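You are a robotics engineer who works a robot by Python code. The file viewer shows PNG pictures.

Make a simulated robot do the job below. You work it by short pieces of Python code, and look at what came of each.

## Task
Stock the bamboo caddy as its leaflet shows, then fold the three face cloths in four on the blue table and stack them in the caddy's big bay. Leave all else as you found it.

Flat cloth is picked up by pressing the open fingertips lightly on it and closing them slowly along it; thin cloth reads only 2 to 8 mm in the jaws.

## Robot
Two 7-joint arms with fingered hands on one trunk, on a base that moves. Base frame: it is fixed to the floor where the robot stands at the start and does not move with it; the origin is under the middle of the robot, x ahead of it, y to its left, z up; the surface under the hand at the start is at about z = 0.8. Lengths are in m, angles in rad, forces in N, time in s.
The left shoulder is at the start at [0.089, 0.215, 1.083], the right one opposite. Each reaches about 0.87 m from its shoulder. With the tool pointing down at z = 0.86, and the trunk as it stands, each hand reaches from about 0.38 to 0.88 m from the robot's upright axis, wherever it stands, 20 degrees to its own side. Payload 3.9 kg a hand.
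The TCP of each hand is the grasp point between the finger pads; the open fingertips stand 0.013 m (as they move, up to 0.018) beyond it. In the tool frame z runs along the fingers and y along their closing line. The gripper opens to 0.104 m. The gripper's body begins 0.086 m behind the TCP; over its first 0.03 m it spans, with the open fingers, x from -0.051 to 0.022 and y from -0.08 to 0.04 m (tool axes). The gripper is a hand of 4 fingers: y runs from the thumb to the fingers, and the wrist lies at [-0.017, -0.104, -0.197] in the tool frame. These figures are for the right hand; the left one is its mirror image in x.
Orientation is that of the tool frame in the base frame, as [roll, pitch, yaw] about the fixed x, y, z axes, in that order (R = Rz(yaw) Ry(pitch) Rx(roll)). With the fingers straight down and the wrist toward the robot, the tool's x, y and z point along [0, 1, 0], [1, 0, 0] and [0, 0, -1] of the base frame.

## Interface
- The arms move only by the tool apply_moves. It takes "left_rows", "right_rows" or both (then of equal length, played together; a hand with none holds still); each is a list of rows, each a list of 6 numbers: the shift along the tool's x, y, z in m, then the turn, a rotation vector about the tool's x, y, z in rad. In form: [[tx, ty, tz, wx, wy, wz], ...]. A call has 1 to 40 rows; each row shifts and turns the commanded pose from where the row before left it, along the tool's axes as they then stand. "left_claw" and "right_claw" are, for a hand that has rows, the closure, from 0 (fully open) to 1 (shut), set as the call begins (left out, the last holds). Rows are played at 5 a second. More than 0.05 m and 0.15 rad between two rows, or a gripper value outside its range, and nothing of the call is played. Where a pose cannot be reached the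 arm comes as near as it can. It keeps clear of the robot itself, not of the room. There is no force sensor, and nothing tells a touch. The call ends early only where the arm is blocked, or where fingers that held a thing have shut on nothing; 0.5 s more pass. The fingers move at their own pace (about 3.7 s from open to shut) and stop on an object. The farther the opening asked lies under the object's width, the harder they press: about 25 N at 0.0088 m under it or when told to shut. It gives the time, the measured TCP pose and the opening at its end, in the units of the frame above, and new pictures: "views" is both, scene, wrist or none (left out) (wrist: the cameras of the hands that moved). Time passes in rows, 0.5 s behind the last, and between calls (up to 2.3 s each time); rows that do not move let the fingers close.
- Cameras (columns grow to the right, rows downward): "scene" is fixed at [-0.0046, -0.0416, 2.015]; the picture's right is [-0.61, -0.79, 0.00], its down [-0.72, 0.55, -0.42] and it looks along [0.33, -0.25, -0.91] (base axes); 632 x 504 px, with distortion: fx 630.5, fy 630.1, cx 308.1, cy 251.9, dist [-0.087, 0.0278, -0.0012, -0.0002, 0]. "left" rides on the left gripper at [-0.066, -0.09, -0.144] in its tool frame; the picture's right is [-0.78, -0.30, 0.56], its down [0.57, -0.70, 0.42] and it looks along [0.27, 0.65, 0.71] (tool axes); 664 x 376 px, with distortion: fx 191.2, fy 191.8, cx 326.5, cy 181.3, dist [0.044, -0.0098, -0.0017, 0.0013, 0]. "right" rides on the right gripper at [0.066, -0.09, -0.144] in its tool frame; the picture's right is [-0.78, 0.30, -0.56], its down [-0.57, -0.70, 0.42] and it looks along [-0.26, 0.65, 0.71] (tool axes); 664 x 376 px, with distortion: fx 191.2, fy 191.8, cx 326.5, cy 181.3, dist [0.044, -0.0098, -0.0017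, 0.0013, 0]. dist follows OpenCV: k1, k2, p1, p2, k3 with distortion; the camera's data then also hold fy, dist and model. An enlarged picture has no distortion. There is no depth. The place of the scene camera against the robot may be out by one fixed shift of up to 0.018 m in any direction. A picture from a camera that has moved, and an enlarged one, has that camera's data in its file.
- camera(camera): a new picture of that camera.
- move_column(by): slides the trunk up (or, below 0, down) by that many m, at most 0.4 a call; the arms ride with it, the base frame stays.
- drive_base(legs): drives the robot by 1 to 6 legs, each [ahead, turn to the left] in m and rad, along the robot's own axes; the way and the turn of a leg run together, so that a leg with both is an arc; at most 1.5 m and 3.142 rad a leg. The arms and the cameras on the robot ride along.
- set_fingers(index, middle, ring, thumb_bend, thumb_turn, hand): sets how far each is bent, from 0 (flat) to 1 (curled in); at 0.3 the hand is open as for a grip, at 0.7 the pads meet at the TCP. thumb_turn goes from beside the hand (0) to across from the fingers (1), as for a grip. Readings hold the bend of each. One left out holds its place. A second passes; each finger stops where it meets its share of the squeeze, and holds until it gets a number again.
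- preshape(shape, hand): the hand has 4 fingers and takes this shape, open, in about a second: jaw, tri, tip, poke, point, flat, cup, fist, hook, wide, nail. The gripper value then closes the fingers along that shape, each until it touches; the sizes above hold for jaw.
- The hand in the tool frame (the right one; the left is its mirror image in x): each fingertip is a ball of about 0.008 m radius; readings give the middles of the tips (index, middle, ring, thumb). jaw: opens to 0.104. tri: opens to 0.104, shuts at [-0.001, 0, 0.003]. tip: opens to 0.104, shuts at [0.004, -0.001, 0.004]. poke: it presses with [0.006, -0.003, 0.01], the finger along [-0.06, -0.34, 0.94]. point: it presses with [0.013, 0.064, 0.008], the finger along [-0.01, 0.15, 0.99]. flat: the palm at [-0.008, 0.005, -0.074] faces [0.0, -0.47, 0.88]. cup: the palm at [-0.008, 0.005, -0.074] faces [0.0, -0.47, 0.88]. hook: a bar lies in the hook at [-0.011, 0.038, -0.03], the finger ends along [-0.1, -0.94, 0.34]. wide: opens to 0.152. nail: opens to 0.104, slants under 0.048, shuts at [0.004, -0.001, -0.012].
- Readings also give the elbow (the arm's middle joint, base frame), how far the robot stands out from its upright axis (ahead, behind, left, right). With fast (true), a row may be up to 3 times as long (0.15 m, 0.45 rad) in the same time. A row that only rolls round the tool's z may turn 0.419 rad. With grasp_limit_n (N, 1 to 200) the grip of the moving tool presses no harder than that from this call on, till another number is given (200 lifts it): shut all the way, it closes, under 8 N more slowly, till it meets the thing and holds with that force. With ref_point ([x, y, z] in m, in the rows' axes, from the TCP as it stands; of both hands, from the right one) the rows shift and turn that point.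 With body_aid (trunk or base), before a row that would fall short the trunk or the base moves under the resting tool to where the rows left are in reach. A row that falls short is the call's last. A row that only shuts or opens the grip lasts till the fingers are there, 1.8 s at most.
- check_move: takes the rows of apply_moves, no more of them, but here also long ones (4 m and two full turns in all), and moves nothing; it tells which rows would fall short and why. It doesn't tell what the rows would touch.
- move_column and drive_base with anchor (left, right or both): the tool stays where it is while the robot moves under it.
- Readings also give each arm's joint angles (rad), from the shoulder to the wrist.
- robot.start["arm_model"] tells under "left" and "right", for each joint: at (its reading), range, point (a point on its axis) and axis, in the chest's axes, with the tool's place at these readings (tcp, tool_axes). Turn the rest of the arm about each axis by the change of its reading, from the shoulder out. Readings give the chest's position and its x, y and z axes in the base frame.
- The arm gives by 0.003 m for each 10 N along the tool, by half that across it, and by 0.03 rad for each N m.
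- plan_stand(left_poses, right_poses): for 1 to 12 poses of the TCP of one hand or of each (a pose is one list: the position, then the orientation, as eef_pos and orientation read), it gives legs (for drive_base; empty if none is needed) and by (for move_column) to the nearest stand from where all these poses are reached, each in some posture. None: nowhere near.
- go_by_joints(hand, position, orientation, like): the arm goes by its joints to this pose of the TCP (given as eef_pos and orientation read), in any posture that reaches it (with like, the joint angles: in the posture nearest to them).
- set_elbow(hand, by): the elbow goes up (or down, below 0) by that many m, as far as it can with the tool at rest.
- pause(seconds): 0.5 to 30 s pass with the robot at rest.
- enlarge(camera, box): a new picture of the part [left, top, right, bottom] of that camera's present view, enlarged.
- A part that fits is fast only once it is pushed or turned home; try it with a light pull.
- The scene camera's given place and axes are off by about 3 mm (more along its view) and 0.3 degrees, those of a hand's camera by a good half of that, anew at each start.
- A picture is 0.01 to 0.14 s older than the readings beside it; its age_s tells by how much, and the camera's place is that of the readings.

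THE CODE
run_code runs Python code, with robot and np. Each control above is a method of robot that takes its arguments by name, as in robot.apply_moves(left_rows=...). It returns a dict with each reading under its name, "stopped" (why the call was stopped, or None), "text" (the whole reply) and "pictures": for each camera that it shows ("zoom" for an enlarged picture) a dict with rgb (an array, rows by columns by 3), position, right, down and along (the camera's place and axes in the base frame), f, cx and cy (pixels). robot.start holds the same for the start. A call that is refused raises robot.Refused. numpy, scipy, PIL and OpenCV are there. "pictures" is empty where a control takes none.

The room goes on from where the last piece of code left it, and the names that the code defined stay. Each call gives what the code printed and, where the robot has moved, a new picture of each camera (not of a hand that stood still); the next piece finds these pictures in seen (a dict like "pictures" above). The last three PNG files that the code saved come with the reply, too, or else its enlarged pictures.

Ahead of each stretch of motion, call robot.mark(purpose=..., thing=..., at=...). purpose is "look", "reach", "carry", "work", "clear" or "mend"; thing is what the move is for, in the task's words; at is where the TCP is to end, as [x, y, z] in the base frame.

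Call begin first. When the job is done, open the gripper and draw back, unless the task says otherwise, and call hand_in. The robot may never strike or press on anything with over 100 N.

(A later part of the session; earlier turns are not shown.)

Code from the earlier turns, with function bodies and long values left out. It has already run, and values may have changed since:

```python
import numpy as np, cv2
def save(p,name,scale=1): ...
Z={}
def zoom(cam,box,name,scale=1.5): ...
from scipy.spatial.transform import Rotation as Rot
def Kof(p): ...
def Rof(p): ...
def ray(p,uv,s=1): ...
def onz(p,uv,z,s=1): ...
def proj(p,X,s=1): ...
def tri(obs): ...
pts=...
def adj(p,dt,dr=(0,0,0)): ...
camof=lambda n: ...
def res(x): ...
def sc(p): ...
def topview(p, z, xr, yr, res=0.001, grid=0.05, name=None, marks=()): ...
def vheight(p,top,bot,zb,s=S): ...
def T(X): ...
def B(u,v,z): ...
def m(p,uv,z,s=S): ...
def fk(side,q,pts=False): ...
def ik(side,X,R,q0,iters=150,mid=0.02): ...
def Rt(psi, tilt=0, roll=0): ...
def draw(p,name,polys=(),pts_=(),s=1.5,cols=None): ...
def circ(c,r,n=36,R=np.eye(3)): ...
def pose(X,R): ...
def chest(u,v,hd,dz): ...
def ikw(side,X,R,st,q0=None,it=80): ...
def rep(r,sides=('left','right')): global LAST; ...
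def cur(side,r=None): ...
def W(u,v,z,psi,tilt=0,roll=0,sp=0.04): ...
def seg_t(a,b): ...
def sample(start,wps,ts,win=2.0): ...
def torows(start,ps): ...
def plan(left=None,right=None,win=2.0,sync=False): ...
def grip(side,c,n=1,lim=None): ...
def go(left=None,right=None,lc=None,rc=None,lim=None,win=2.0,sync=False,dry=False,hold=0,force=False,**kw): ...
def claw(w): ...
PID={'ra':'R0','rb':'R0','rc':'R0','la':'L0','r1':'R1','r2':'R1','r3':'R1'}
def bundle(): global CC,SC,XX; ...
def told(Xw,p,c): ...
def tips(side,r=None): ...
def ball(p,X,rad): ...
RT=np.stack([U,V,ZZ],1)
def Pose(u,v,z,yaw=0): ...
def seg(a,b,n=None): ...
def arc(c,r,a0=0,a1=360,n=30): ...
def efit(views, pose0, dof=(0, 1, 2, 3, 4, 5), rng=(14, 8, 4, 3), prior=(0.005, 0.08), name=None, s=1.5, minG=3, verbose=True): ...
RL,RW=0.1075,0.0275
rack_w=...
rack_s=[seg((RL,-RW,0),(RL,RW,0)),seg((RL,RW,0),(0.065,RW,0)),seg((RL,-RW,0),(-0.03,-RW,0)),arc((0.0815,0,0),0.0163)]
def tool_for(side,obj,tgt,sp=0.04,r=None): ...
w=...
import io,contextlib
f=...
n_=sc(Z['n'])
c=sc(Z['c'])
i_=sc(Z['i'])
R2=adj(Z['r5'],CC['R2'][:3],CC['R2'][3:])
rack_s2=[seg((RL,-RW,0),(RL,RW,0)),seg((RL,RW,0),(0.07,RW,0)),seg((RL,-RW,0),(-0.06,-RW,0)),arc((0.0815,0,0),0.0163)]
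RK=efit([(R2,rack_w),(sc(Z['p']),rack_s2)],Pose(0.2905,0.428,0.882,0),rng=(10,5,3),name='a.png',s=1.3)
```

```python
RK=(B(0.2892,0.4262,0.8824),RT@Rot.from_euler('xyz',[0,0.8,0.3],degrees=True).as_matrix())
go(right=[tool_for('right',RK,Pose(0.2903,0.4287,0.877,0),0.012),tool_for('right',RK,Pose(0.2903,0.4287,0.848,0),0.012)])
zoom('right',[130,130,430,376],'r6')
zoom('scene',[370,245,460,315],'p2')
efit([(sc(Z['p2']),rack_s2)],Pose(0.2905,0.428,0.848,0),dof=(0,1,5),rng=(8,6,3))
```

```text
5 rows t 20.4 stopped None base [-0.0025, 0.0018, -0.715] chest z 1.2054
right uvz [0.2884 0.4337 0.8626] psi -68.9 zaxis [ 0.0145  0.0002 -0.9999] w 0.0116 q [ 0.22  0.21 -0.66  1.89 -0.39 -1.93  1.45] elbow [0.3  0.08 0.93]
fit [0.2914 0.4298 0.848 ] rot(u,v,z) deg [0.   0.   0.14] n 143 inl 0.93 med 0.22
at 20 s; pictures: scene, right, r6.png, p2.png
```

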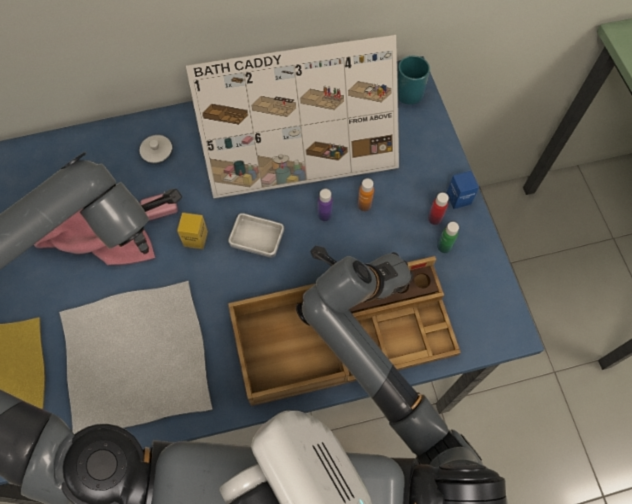

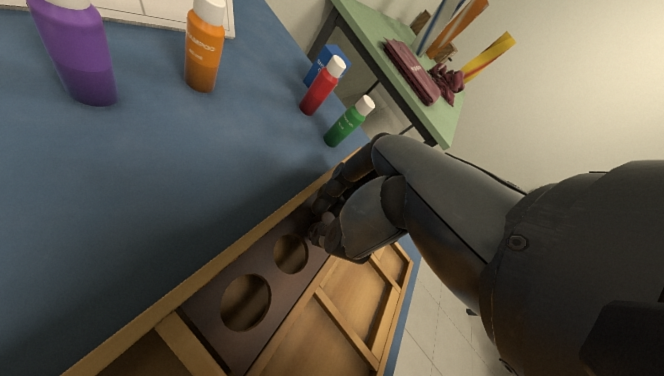

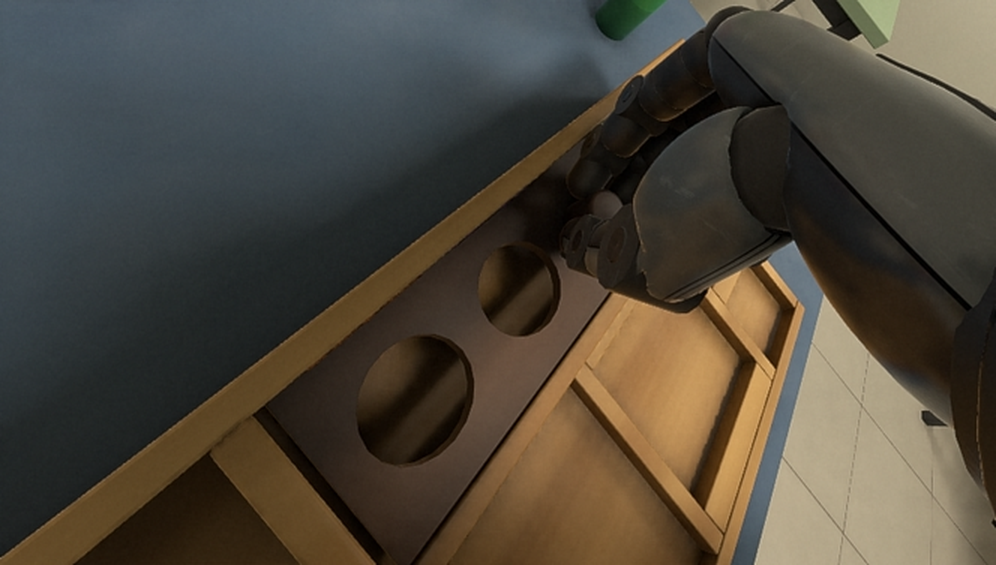

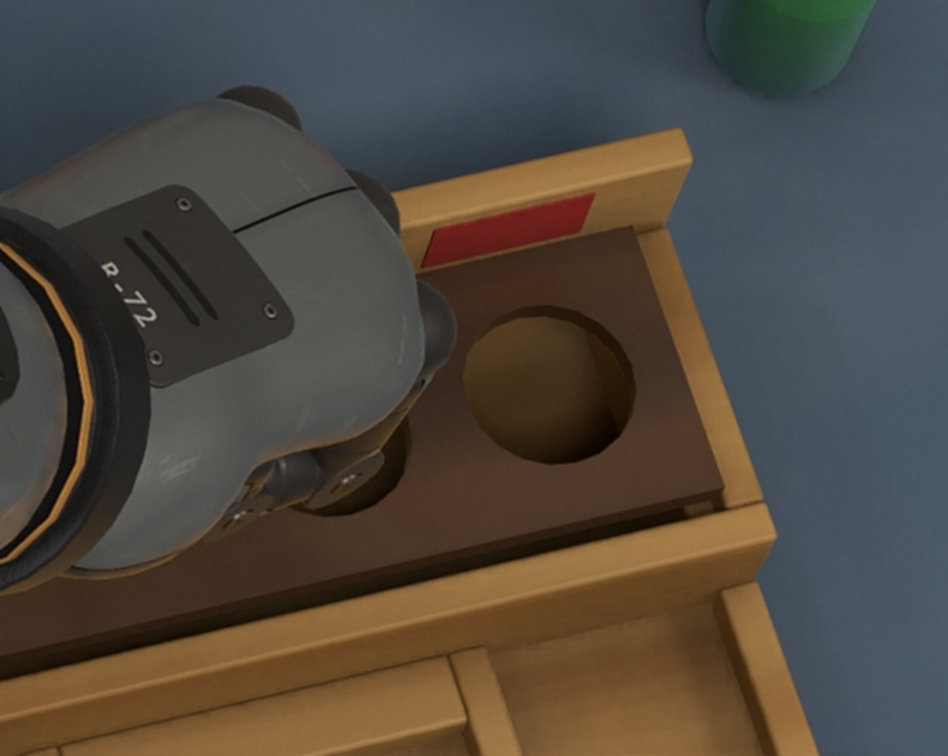

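```python
def rel(side,du=0,dv=0,dz=0,sp=0.02,yaw=0):
    X,R=cur(side); return (X+B(du,dv,dz),Rot.from_euler('z',yaw,degrees=True).as_matrix()@R,sp)
go(right=[rel('right',-0.0011,-0.001,-0.001,0.003),rel('right',-0.0011,-0.001,-0.007,0.004)])
robot.mark(purpose='clear',thing='bottle rack',at=list(B(0.288,0.433,0.92)))
grip('right',claw(0.03))
zoom('right',[130,130,430,376],'r6')
zoom('scene',[370,245,460,315],'p2')
efit([(sc(Z['p2']),rack_s2)],Pose(0.2905,0.428,0.841,0),dof=(0,1,5),rng=(8,6,3))
```

```text
4 rows t 21.6 stopped None base [-0.0025, 0.0018, -0.715] chest z 1.2056
right uvz [0.287  0.433  0.8569] psi -68.8 zaxis [ 0.0138  0.0021 -0.9999] w 0.013 q [ 0.21  0.21 -0.66  1.88 -0.39 -1.91  1.46] elbow [0.3  0.07 0.93]
t 23.1 stopped None base [-0.0025, 0.0018, -0.715] chest z 1.2055
right uvz [0.2869 0.4322 0.8552] psi -68.9 zaxis [ 0.0145  0.0002 -0.9999] w 0.0308 q [ 0.21  0.21 -0.66  1.88 -0.39 -1.91  1.46] elbow [0.3  0.07 0.93]
 tips [[0.0088, 0.0265, 0.004], [-0.0113, 0.0226, 0.0042], [-0.0291, -0.0076, -0.0541], [0.0001, -0.0236, 0.0024]] [0.55, 0.59, 0.95, 0.59, 1.0]
fit [0.2928 0.4241 0.841 ] rot(u,v,z) deg [0.   0.   0.75] n 100 inl 0.95 med 0.03
at 23 s; pictures: scene, right, r6.png, p2.png
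```

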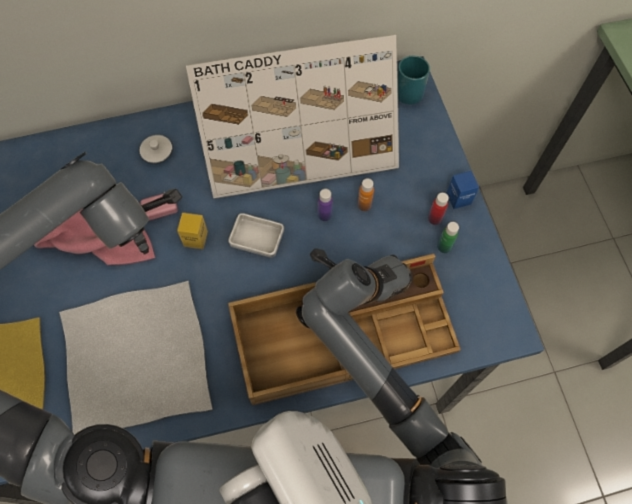

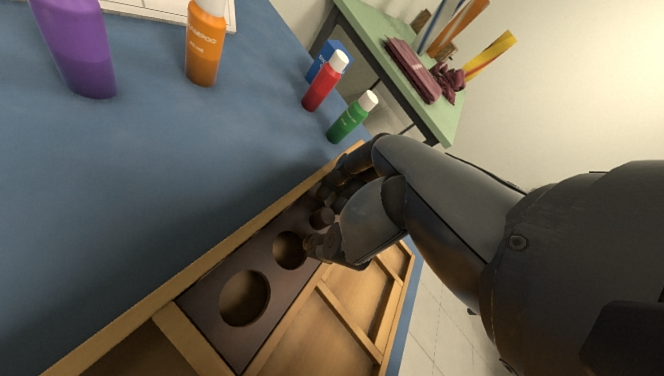

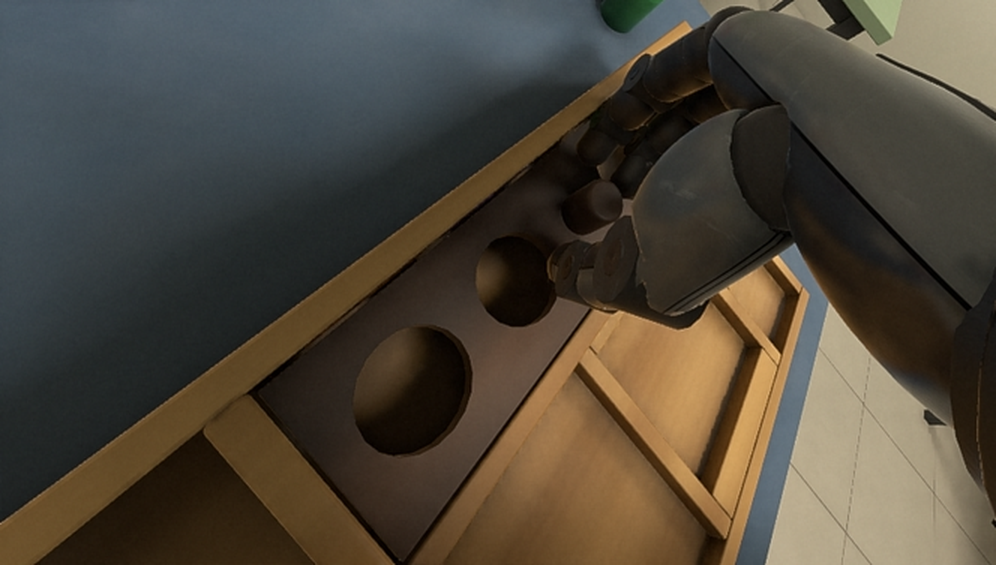

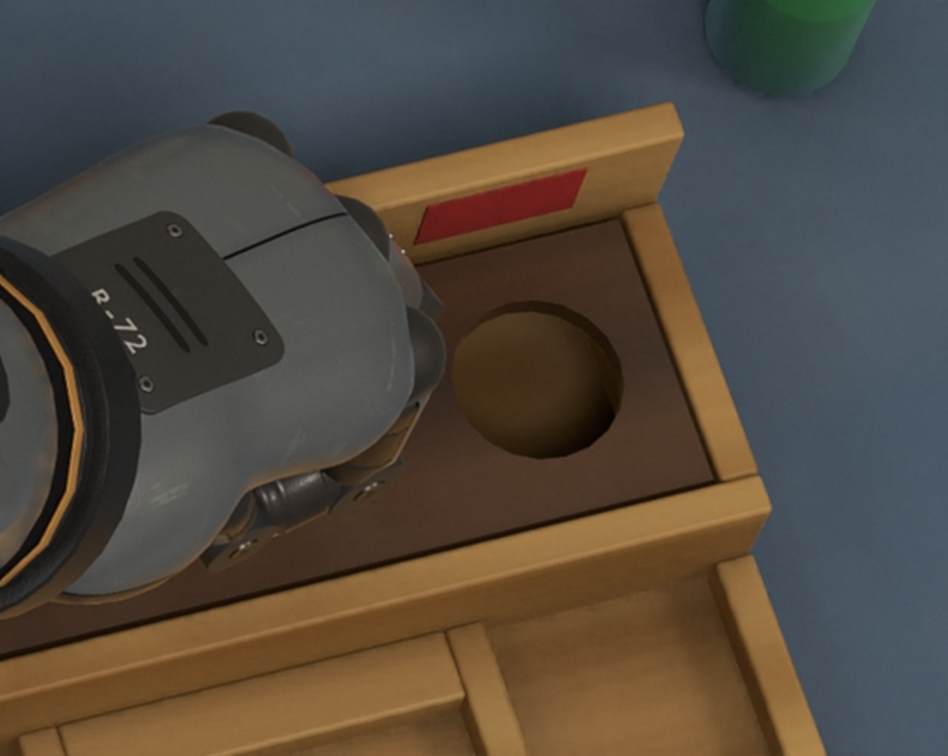

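```python
X,R=cur('right')
robot.mark(purpose='reach',thing='orange bottle',at=list(B(0.318,0.644,0.892)))
go(right=[rel('right',0,-0.002,0.012,0.012),rel('right',0,-0.002,0.07,0.035),W(0.31,0.55,0.945,-25),W(0.317,0.644,0.93,0,sp=0.03)])
# caddy model, frame origin at (0.29,0.37,0)
CO=np.array([0.29,0.37,0])
def cs(a,b,z): return seg((a[0]-CO[0],a[1]-CO[1],z),(b[0]-CO[0],b[1]-CO[1],z))
def crect(u0,u1,v0,v1,z): return [cs((u0,v0),(u1,v0),z),cs((u1,v0),(u1,v1),z),cs((u1,v1),(u0,v1),z),cs((u0,v1),(u0,v0),z)]
ZL,ZM,ZH=0.8215,0.8425,0.871
JC=(0.2683,0.3447,0.2999,0.3773); BC=(0.353,0.3994,0.3448,0.3909); YC=(0.353,0.3992,0.2864,0.3324); DC=(0.181,0.2602,0.2861,0.3908); BIG=(0.001,0.1737,0.2858,0.4575)
cad_s=[cs((-0.007,0.4652),(0.407,0.4655),ZH),cs((-0.0073,0.28),(-0.0073,0.465),ZH),cs((0.0015,0.2858),(0.1735,0.286),ZH),cs((0.001,0.29),(0.001,0.455),ZH),cs((0.407,0.28),(0.407,0.39),ZL),cs((0.185,0.2862),(0.258,0.2862),ZL),cs((JC[0],JC[2]),(JC[1],JC[2]),ZL),cs((JC[0],JC[2]),(JC[0],JC[3]),ZL),cs((YC[0],YC[2]),(YC[1],YC[2]),ZL),cs((YC[0],YC[2]),(YC[0],YC[3]),ZL),cs((BC[0],BC[2]),(BC[1],BC[2]),ZL),cs((BC[0],BC[2]),(BC[0],BC[3]),ZL)]
efit([(sc(Z['c']),cad_s)],Pose(0.29,0.37,0),dof=(0,1,5),rng=(4,2,2))
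zoom('scene',[220,230,470,420],'c2')
CAD=efit([(sc(Z['c2']),cad_s)],Pose(0.29,0.373,0,0.7),dof=(0,1,5),rng=(5,3,2),name='a.png')
zoom('right',[200,120,420,330],'r7');
```

```text
14 rows t 26.3 stopped None base [-0.0025, 0.0018, -0.715] chest z 1.2062
right uvz [0.3173 0.6443 0.9308] psi 0.1 zaxis [ 0.005   0.0056 -1.    ] w 0.0294 q [ 0.74  0.3  -0.4   1.4   0.43 -1.3   0.26] elbow [0.35 0.2  1.02]
fit [0.2893 0.3703 0.    ] rot(u,v,z) deg [0.   0.   0.07] n 699 inl 0.95 med 0.28
fit [0.2903 0.3748 0.    ] rot(u,v,z) deg [0.   0.   0.78] n 642 inl 0.89 med 0.28
at 26 s; pictures: scene, right, c2.png, a.png, r7.png
```

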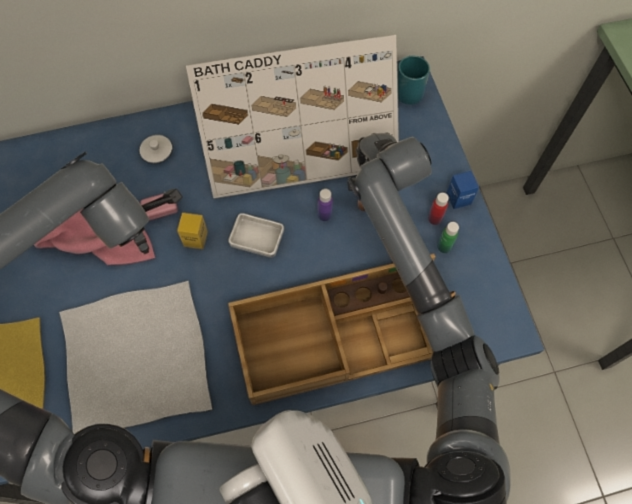

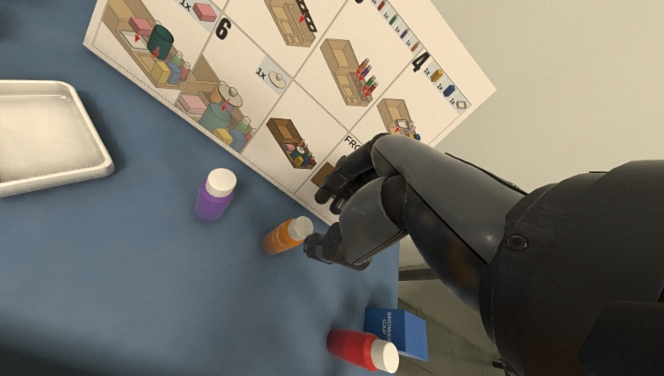

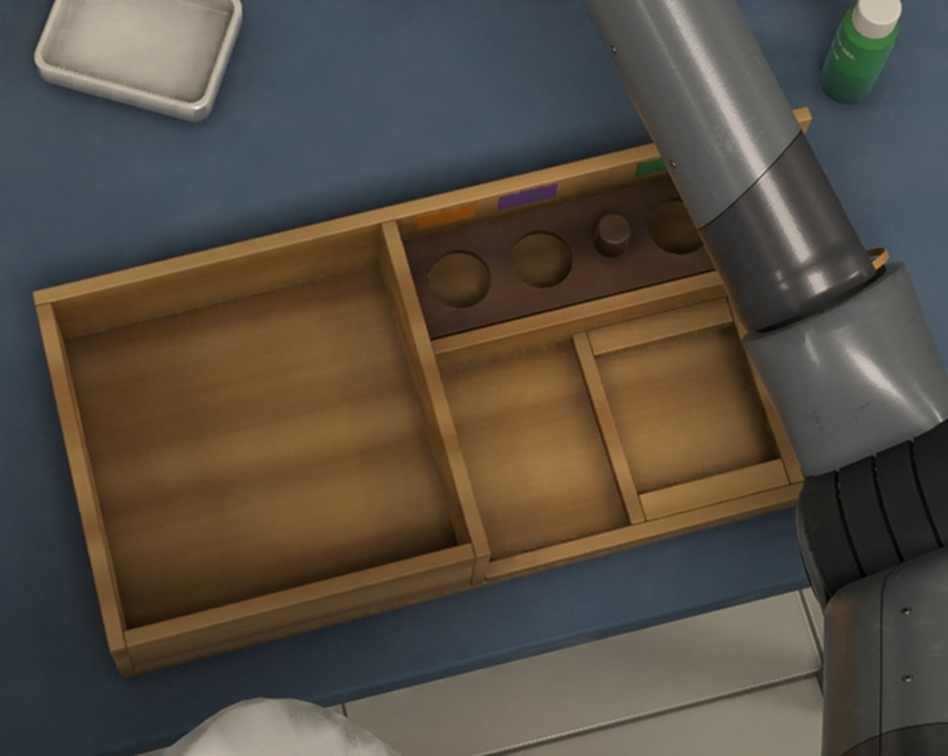

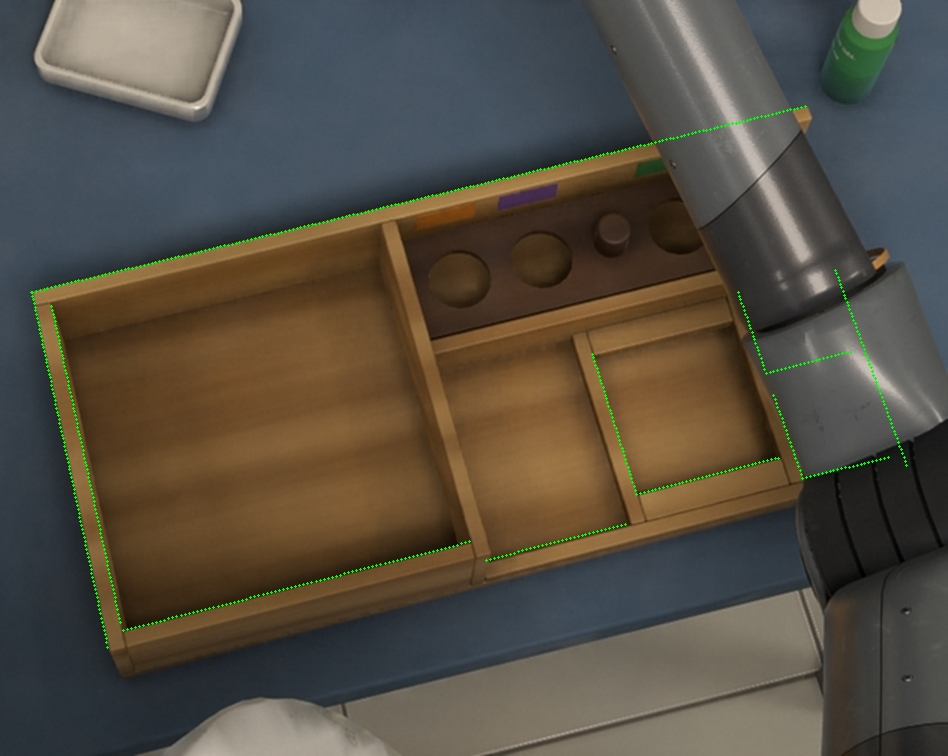

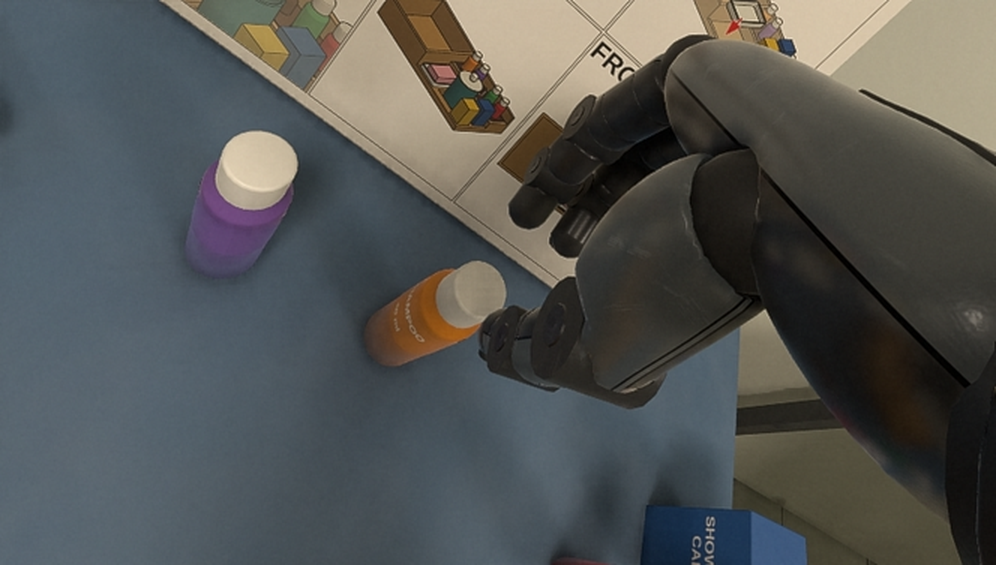

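```python
def sil(X,R,p,r,z0,z1,n=12):
    c=R.T@(np.array(p['position'])-X); a=np.arctan2(c[1],c[0]); d=np.arccos(min(r/np.hypot(c[0],c[1]),1))
    return [seg((r*np.cos(b),r*np.sin(b),z0),(r*np.cos(b),r*np.sin(b),z1),n) for b in(a-d,a+d)],np.degrees(a),np.degrees(d)
BR,CR,BH=0.0147,0.0113,0.092
def bottle(X,R,p):
    L,a,d=sil(X,R,p,BR,0.004,0.068,25); L2,a2,d2=sil(X,R,p,CR,0.077,0.09,6)
    return L+L2+[arc((0,0,0.001),BR-0.0005,a-d,a+d,12),arc((0,0,BH-0.0008),CR-0.0003,a2+d2,a2+360-d2,20),arc((0,0,0.0745),CR,a2-d2+10,a2+d2-10,12)]
def bottle_low(X,R,p):
    L,a,d=sil(X,R,p,BR,0.004,0.066,30); return L+[arc((0,0,0.001),BR-0.0005,a-d,a+d,16)]
ZT=0.805
BW={}
for k,uv,pic in(('orange',(0.317,0.643),'m'),('red',(0.455,0.575),'m'),('green',(0.455,0.509),'m'),('purple',(0.228,0.642),'d')):
    BW[k]=efit([(sc(Z[pic]),bottle)],Pose(*uv,ZT),dof=(0,1),rng=(8,4,2),name='b.png' if k=='red' else None)
efit([(Z['r7'],bottle)],Pose(0.228,0.642,ZT),dof=(0,1,2),rng=(12,6,3))
OB=efit([(Z['r7'],bottle)],Pose(0.317,0.643,ZT),dof=(0,1),rng=(12,6,3),name='a.png')
holes=[arc((x,0,0),0.0163) for x in(-0.0815,-0.037,0.037)]
zoom('scene',[325,260,415,330],'q')
RACK=efit([(sc(Z['q']),[arc((x,0,0),0.0163,150,380) for x in(-0.0815,-0.037)]+[arc((0.037,0,0),0.0163,150,250)])],Pose(0.2905,0.433,0.841,0.7),dof=(0,1,5),rng=(8,4,2),name='c.png')
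```

```text
fit [0.3172 0.644  0.805 ] rot(u,v,z) deg [0. 0. 0.] n 85 inl 0.87 med 0.26
fit [0.4558 0.5764 0.805 ] rot(u,v,z) deg [0. 0. 0.] n 100 inl 0.96 med 0.29
fit [0.4544 0.5084 0.805 ] rot(u,v,z) deg [0. 0. 0.] n 99 inl 0.95 med 0.24
fit [0.2276 0.6411 0.805 ] rot(u,v,z) deg [0. 0. 0.] n 100 inl 0.98 med 0.24
fit [0.2248 0.6401 0.8099] rot(u,v,z) deg [0. 0. 0.] n 106 inl 0.95 med 0.27
fit [0.3148 0.6457 0.805 ] rot(u,v,z) deg [0. 0. 0.] n 106 inl 0.82 med 0.55
fit [0.2906 0.4336 0.841 ] rot(u,v,z) deg [0.   0.   1.09] n 71 inl 0.90 med 0.28
at 26 s; pictures: a.png, q.png, c.png
```

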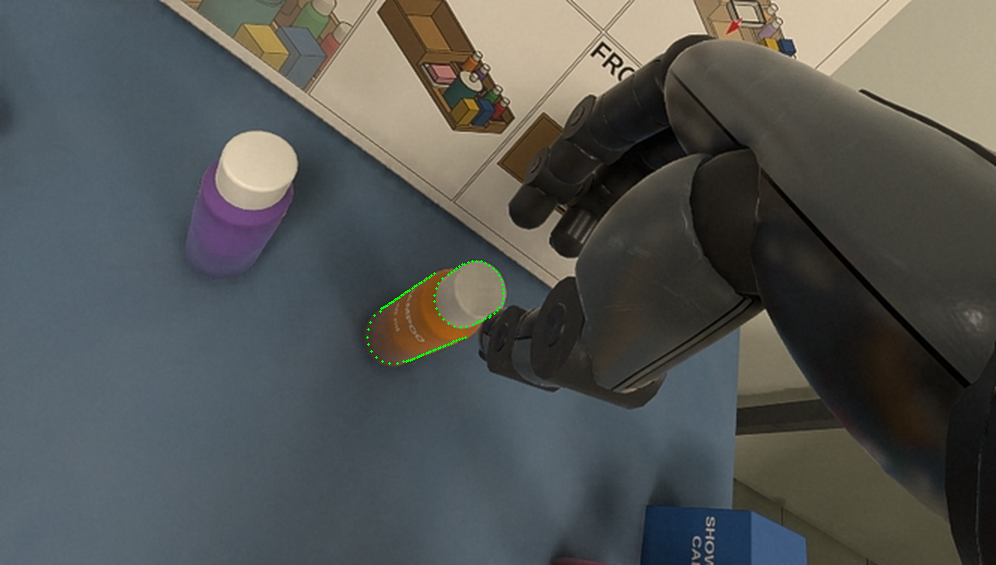

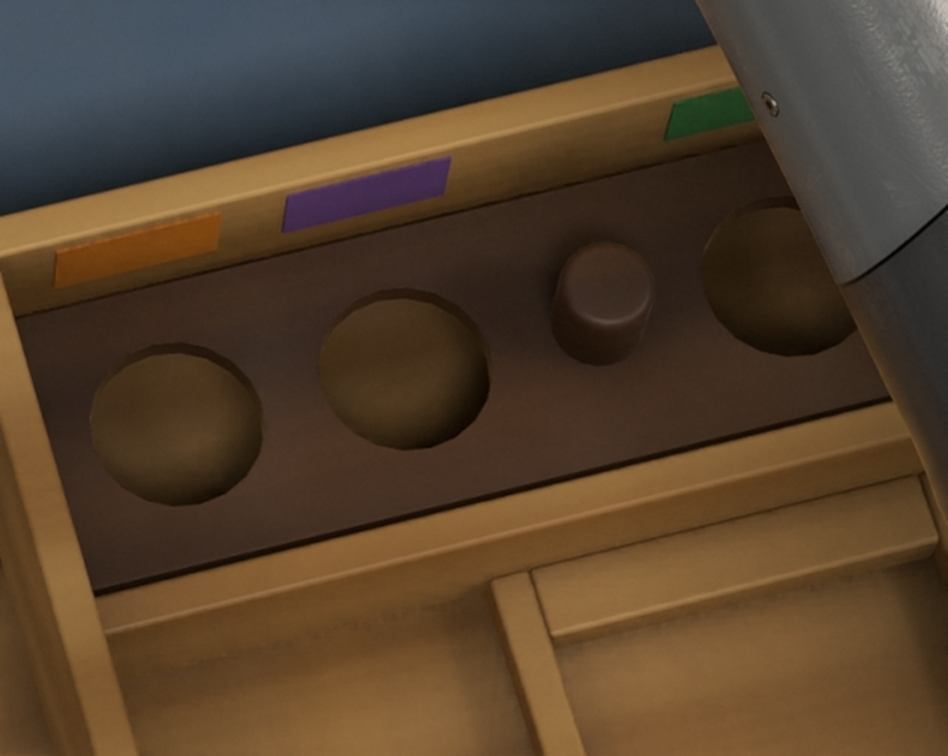

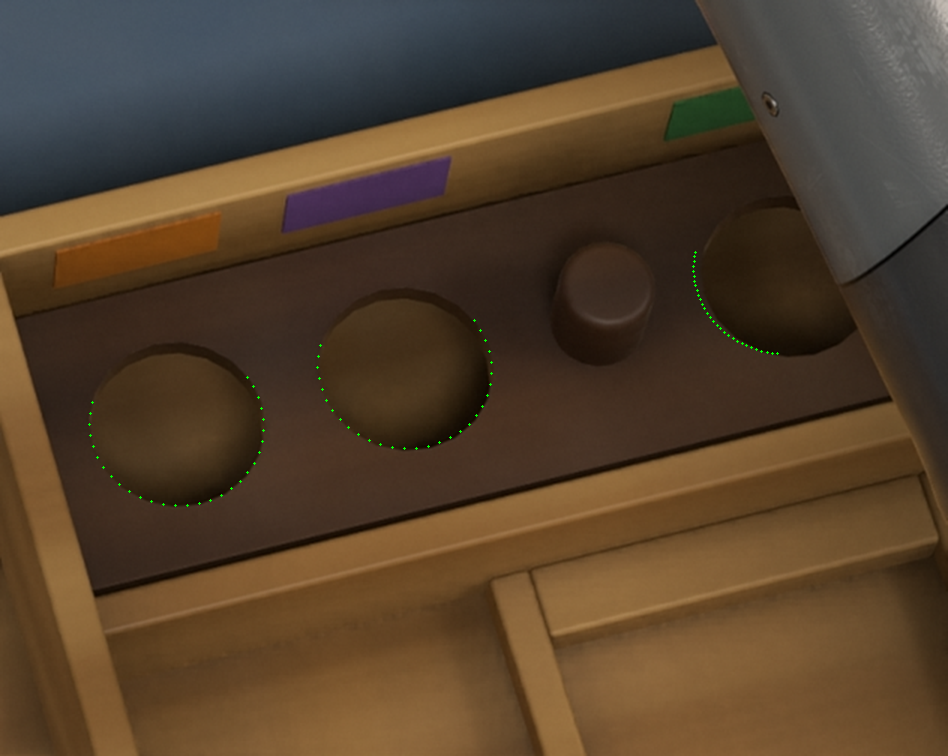

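```python
def multi(keys,org):
    def f(X,R,p):
        out=[]
        for k in keys:
            d=RT.T@(BW[k][0]-org); out+=[L+d for L in bottle(X+R@d,R,p)]
        return out
    return f
zoom('right',[180,150,420,376],'r8')
org=BW['orange'][0]
OB=efit([(Z['r8'],multi(['orange','purple','red'],org))],(org,RT),dof=(0,1,2),rng=(12,6,3),name='a.png')
print(T(OB[0]-org))
```

```text
fit [0.314  0.6449 0.8073] rot(u,v,z) deg [0. 0. 0.] n 318 inl 0.84 med 0.47
[-0.0032  0.0008  0.0023]
at 26 s; pictures: r8.png, a.png
```

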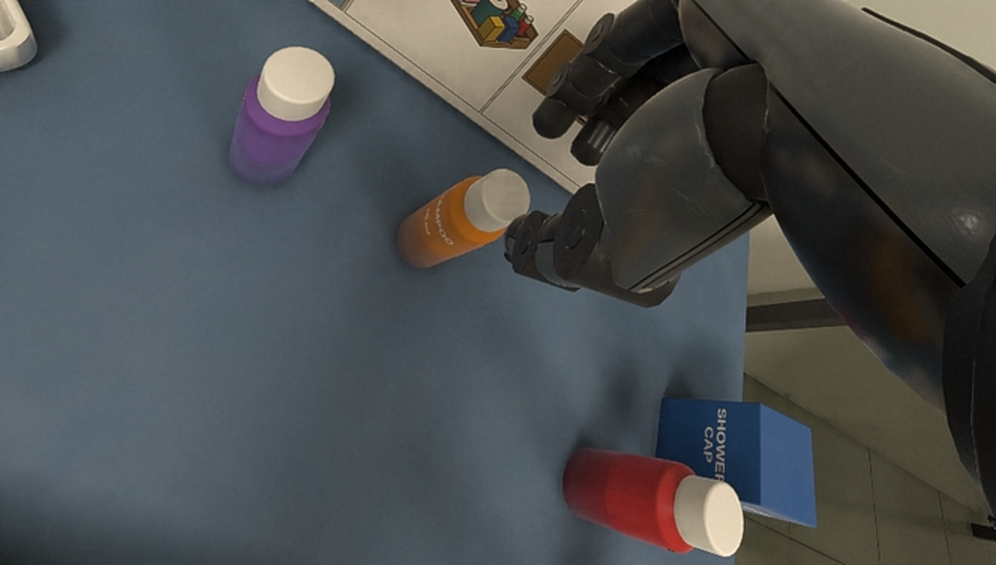

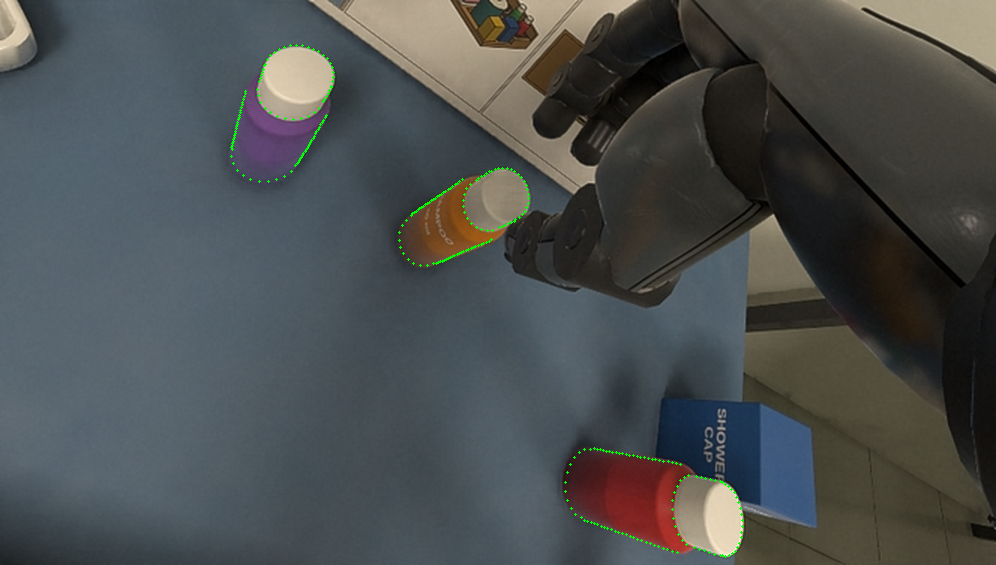

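```python
R=Rt(0); K=OB[0]+[0,0,0.0865]-R@np.array([-0.0015,0.0,0])
go(right=[(K+[0,0,0.022],R,0.006),(K,R,0.012)],rc=claw(0.042))
r=grip('right',claw(0.010))
zoom('right',[250,170,390,290],'r9')
OB=efit([(Z['r9'],bottle_low)],OB,dof=(0,1,3,4),rng=(14,6,3),name='a.png')
```

```text
7 rows t 28.2 stopped None base [-0.0025, 0.0018, -0.715] chest z 1.2062
right uvz [0.3123 0.6449 0.8942] psi -0.0 zaxis [-0.007  -0.0004 -1.    ] w 0.0396 q [ 0.71  0.28 -0.43  1.34  0.41 -1.22  0.26] elbow [0.34 0.2  1.01]
t 30.2 stopped None base [-0.0025, 0.0018, -0.715] chest z 1.2062
right uvz [0.3131 0.6439 0.8944] psi -0.0 zaxis [-0.007  -0.0004 -1.    ] w 0.016 q [ 0.7   0.29 -0.42  1.35  0.41 -1.22  0.26] elbow [0.34 0.2  1.01]
 tips [[0.0081, 0.0141, 0.0041], [-0.0108, 0.0171, 0.0039], [-0.0298, -0.0064, -0.0645], [0.0002, -0.0152, 0.0012]] [0.65, 0.64, 1.0, 0.64, 1.0]
fit [0.3139 0.6412 0.8073] rot(u,v,z) deg [ 0.37 -0.71 -0.01] n 71 inl 0.96 med 0.17
at 30 s; pictures: scene, right, r9.png, a.png
```

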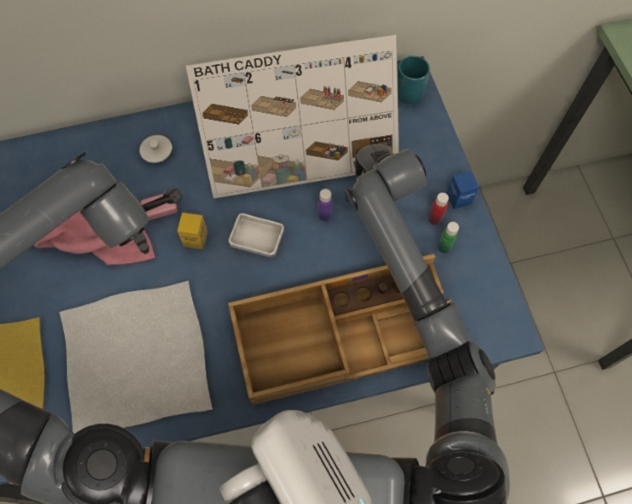

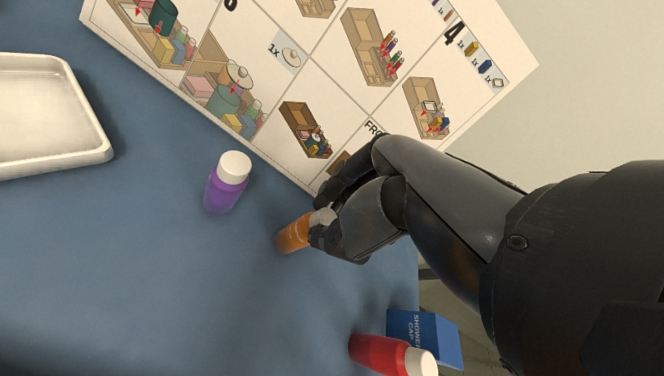

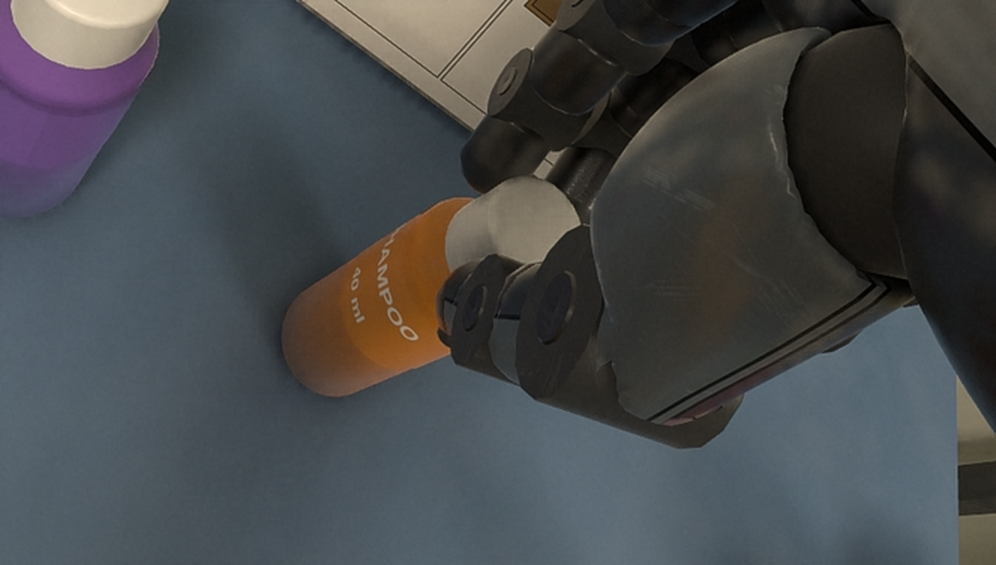

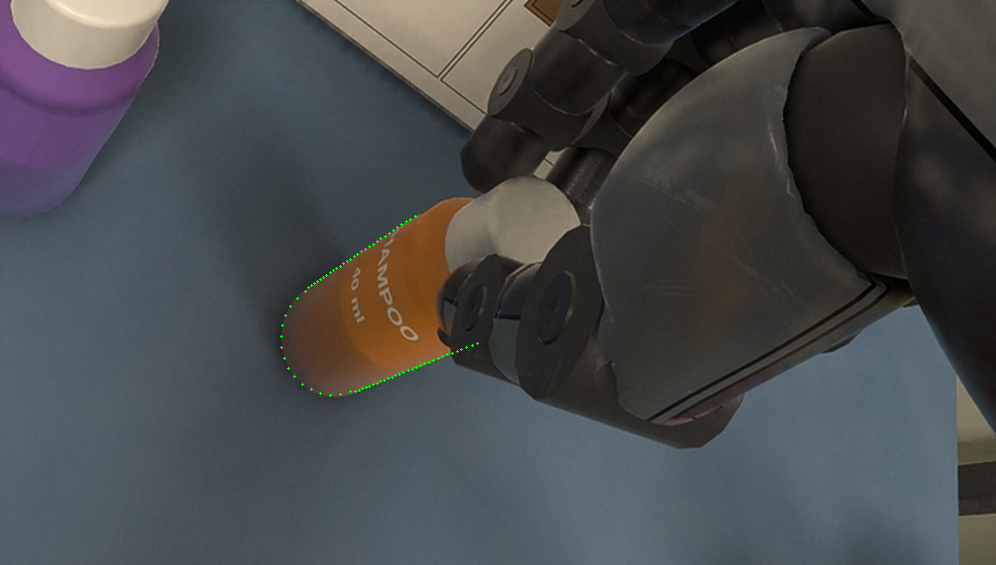

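```python
def bottle_held(X,R,p):
    L,a,d=sil(X,R,p,BR,0.004,0.058,24); L2,a2,d2=sil(X,R,p,CR,0.077,0.09,6)
    return L+[arc((0,0,0.001),BR-0.0005,a-d,a+d,16),arc((0,0,BH-0.0008),CR-0.0003,a2+170,a2+360-d2,20),arc((0,0,0.0745),CR,a2-d2+5,a2-5,14)]
OB=efit([(Z['r9'],bottle_held)],OB,dof=(0,1,3,4),rng=(14,6,3),name='a.png')
print('cap',T(OB[0]+OB[1][:,2]*0.083))
```

```text
fit [0.3135 0.6407 0.8073] rot(u,v,z) deg [-3.29  1.78 -0.06] n 94 inl 0.87 med 0.24
cap [0.3161 0.6455 0.8901]
at 30 s; pictures: a.png
```

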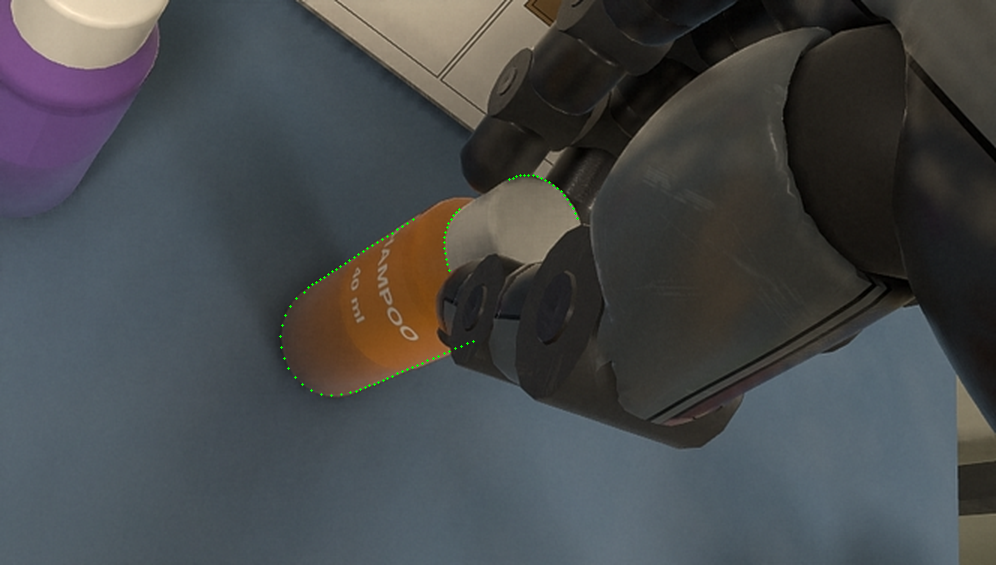

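```python
HOLE={'orange':(0.2091,0.432),'purple':(0.2536,0.4329),'green':(0.329,0.434),'red':(0.3732,0.4346)}
def carry_bottle(k,OB,off=(-0.002,0.002),yaw=0):
    hu,hv=HOLE[k]; hu+=off[0]; hv+=off[1]; u,v,z=T(OB[0])
    robot.mark(purpose='carry',thing=k+' bottle',at=list(B(hu,hv,0.9)))
    return go(right=[tool_for('right',OB,Pose(u,v-0.005,0.87),0.035),tool_for('right',OB,Pose(u+(hu-u)*0.35,v+(hv-v)*0.35,0.898,yaw*0.4),0.04),tool_for('right',OB,Pose(hu,hv,0.898,yaw),0.04),tool_for('right',OB,Pose(hu,hv,0.853,yaw),0.018)])
def inhand(side,obj,r=None):
    X,R=cur(side,r); return R.T@(obj[0]-X),R.T@obj[1]
def held(side,ih): X,R=cur(side); return X+R@ih[0],R@ih[1]
IH=inhand('right',OB)
carry_bottle('orange',OB)
zoom('right',[220,170,380,320],'s1')
zoom('scene',[320,255,400,320],'q')
```

```text
12 rows t 33.1 stopped None base [-0.0025, 0.0018, -0.715] chest z 1.2058
right uvz [0.2036 0.4329 0.9395] psi -0.1 zaxis [ 0.0251  0.0545 -0.9982] w 0.0152 q [ 0.2   0.37 -0.65  2.31  0.06 -1.6   0.54] elbow [0.34 0.05 0.94]
at 33 s; pictures: scene, right, s1.png, q.png
```

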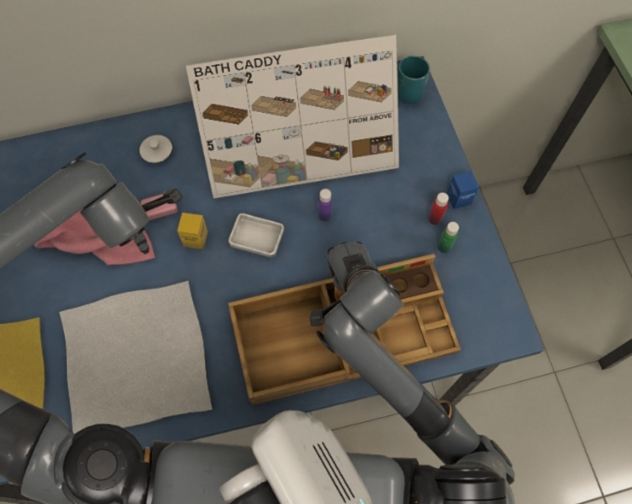

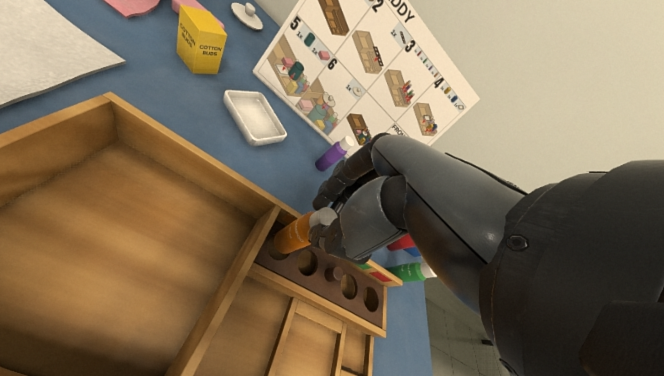

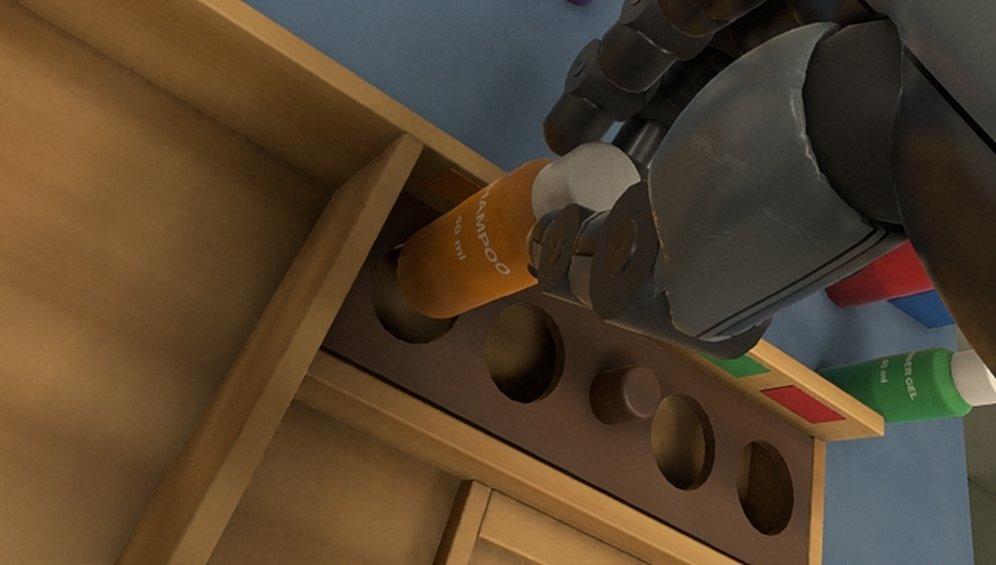

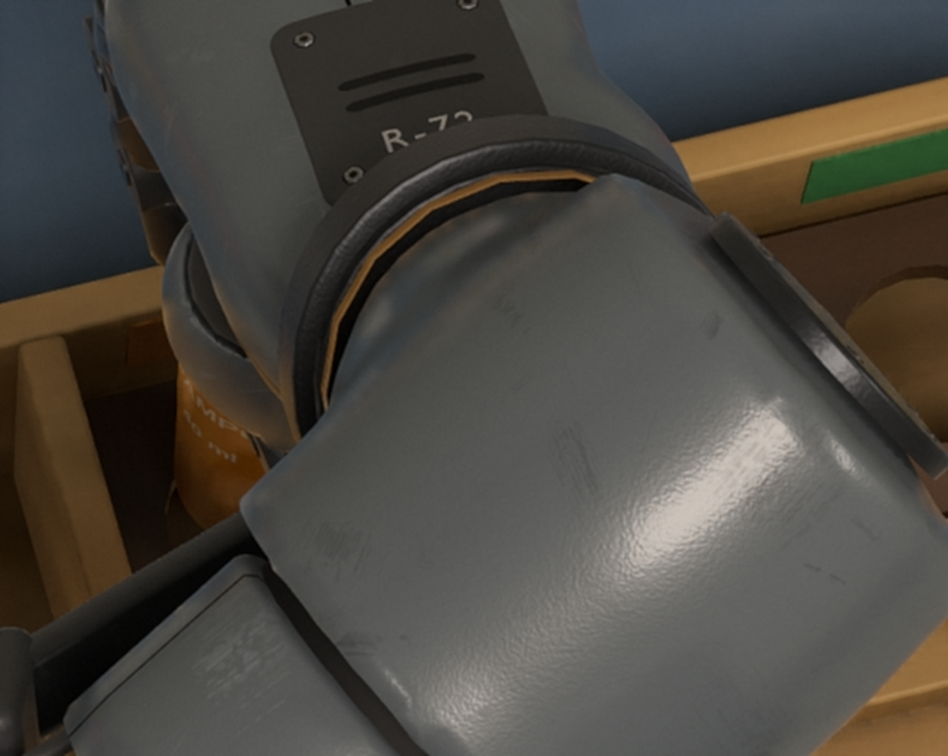

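```python
HR=0.016; HX={'orange':-0.082,'purple':-0.0378,'green':0.0378,'red':0.082}
def rackholes(keys,part=None):
    L=[arc((HX[k],0,0),HR,0,348,30) for k in keys]
    if part: L+=[arc((HX[part],0,0),HR,170,320,20)]
    return L
RKt=efit([(Z['s1'],rackholes(['purple','green','red'],'orange'))],Pose(0.289,0.435,0.843,0.9),dof=(0,1,2,5),rng=(10,5,3),name='a.png',minG=2)
OBt=efit([(Z['s1'],bottle_held)],held('right',IH),dof=(0,1,3,4),rng=(8,4,3),name='b.png')
efit([(Z['s1'],bottle_held)],held('right',IH),dof=(0,1,2,3,4),rng=(8,4,3))
print('hole',T(RKt[0]+RKt[1][:,0]*HX['orange']),'pred',T(held('right',IH)[0]))
```

```text
fit [0.288  0.431  0.8434] rot(u,v,z) deg [0.   0.   0.89] n 109 inl 0.94 med 0.24
fit [0.206  0.4343 0.8524] rot(u,v,z) deg [-0.44  0.79 -0.11] n 95 inl 0.83 med 0.26
fit [0.2053 0.4335 0.8548] rot(u,v,z) deg [ 0.41  0.53 -0.1 ] n 95 inl 0.89 med 0.25
hole [0.206  0.4297 0.8434] pred [0.2069 0.4344 0.8524]
at 33 s; pictures: a.png, b.png
```

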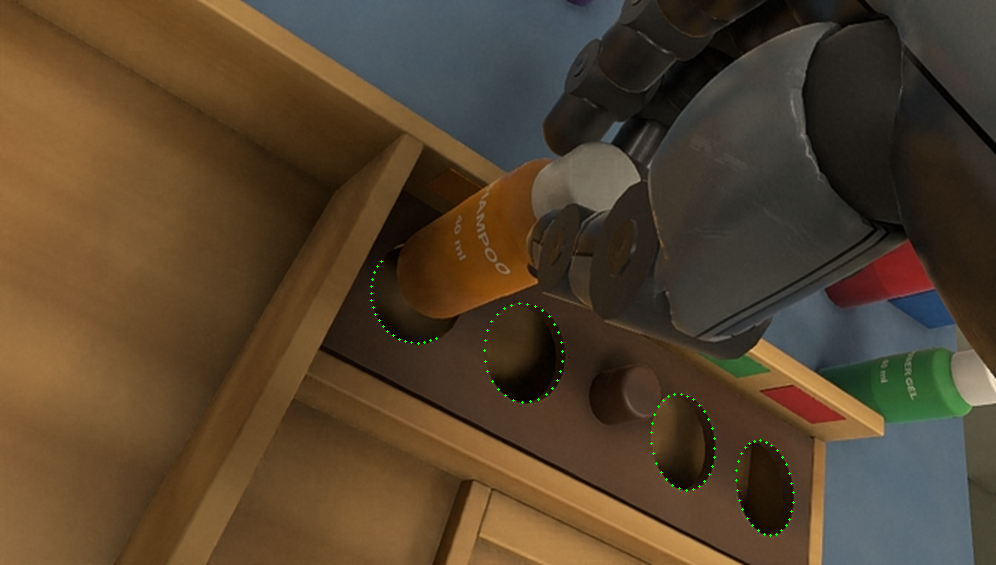

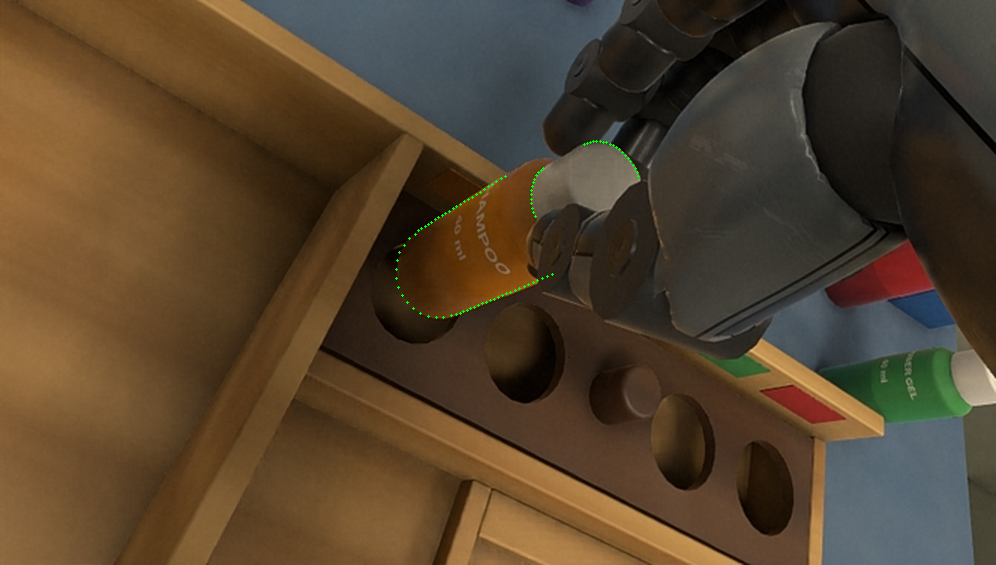

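```python
go(right=[rel('right',0.0003,-0.0043,-0.003,0.004),rel('right',0.0003,-0.0043,-0.014,0.004)])
zoom('right',[220,170,380,320],'s1')
RKt=efit([(Z['s1'],rackholes(['purple','green','red']))],RKt,dof=(0,1,2,5),rng=(6,4,3),minG=2)
OBt=efit([(Z['s1'],bottle_held)],held('right',IH),dof=(0,1,3,4),rng=(8,4,3))
print('hole',T(RKt[0]+RKt[1][:,0]*HX['orange']),'pred',T(held('right',IH)[0]))
```

```text
6 rows t 34.6 stopped None base [-0.0025, 0.0018, -0.715] chest z 1.2058
right uvz [0.2036 0.4289 0.9262] psi -0.1 zaxis [ 0.0251  0.0545 -0.9982] w 0.015 q [ 0.16  0.38 -0.66  2.3   0.04 -1.56  0.54] elbow [0.34 0.04 0.94]
fit [0.2883 0.4315 0.8428] rot(u,v,z) deg [0.   0.   0.64] n 88 inl 0.97 med 0.25
fit [0.206  0.4295 0.8391] rot(u,v,z) deg [-0.64  0.6  -0.11] n 95 inl 0.86 med 0.24
hole [0.2063 0.4306 0.8428] pred [0.2069 0.4304 0.8391]
at 35 s; pictures: scene, right, s1.png
```

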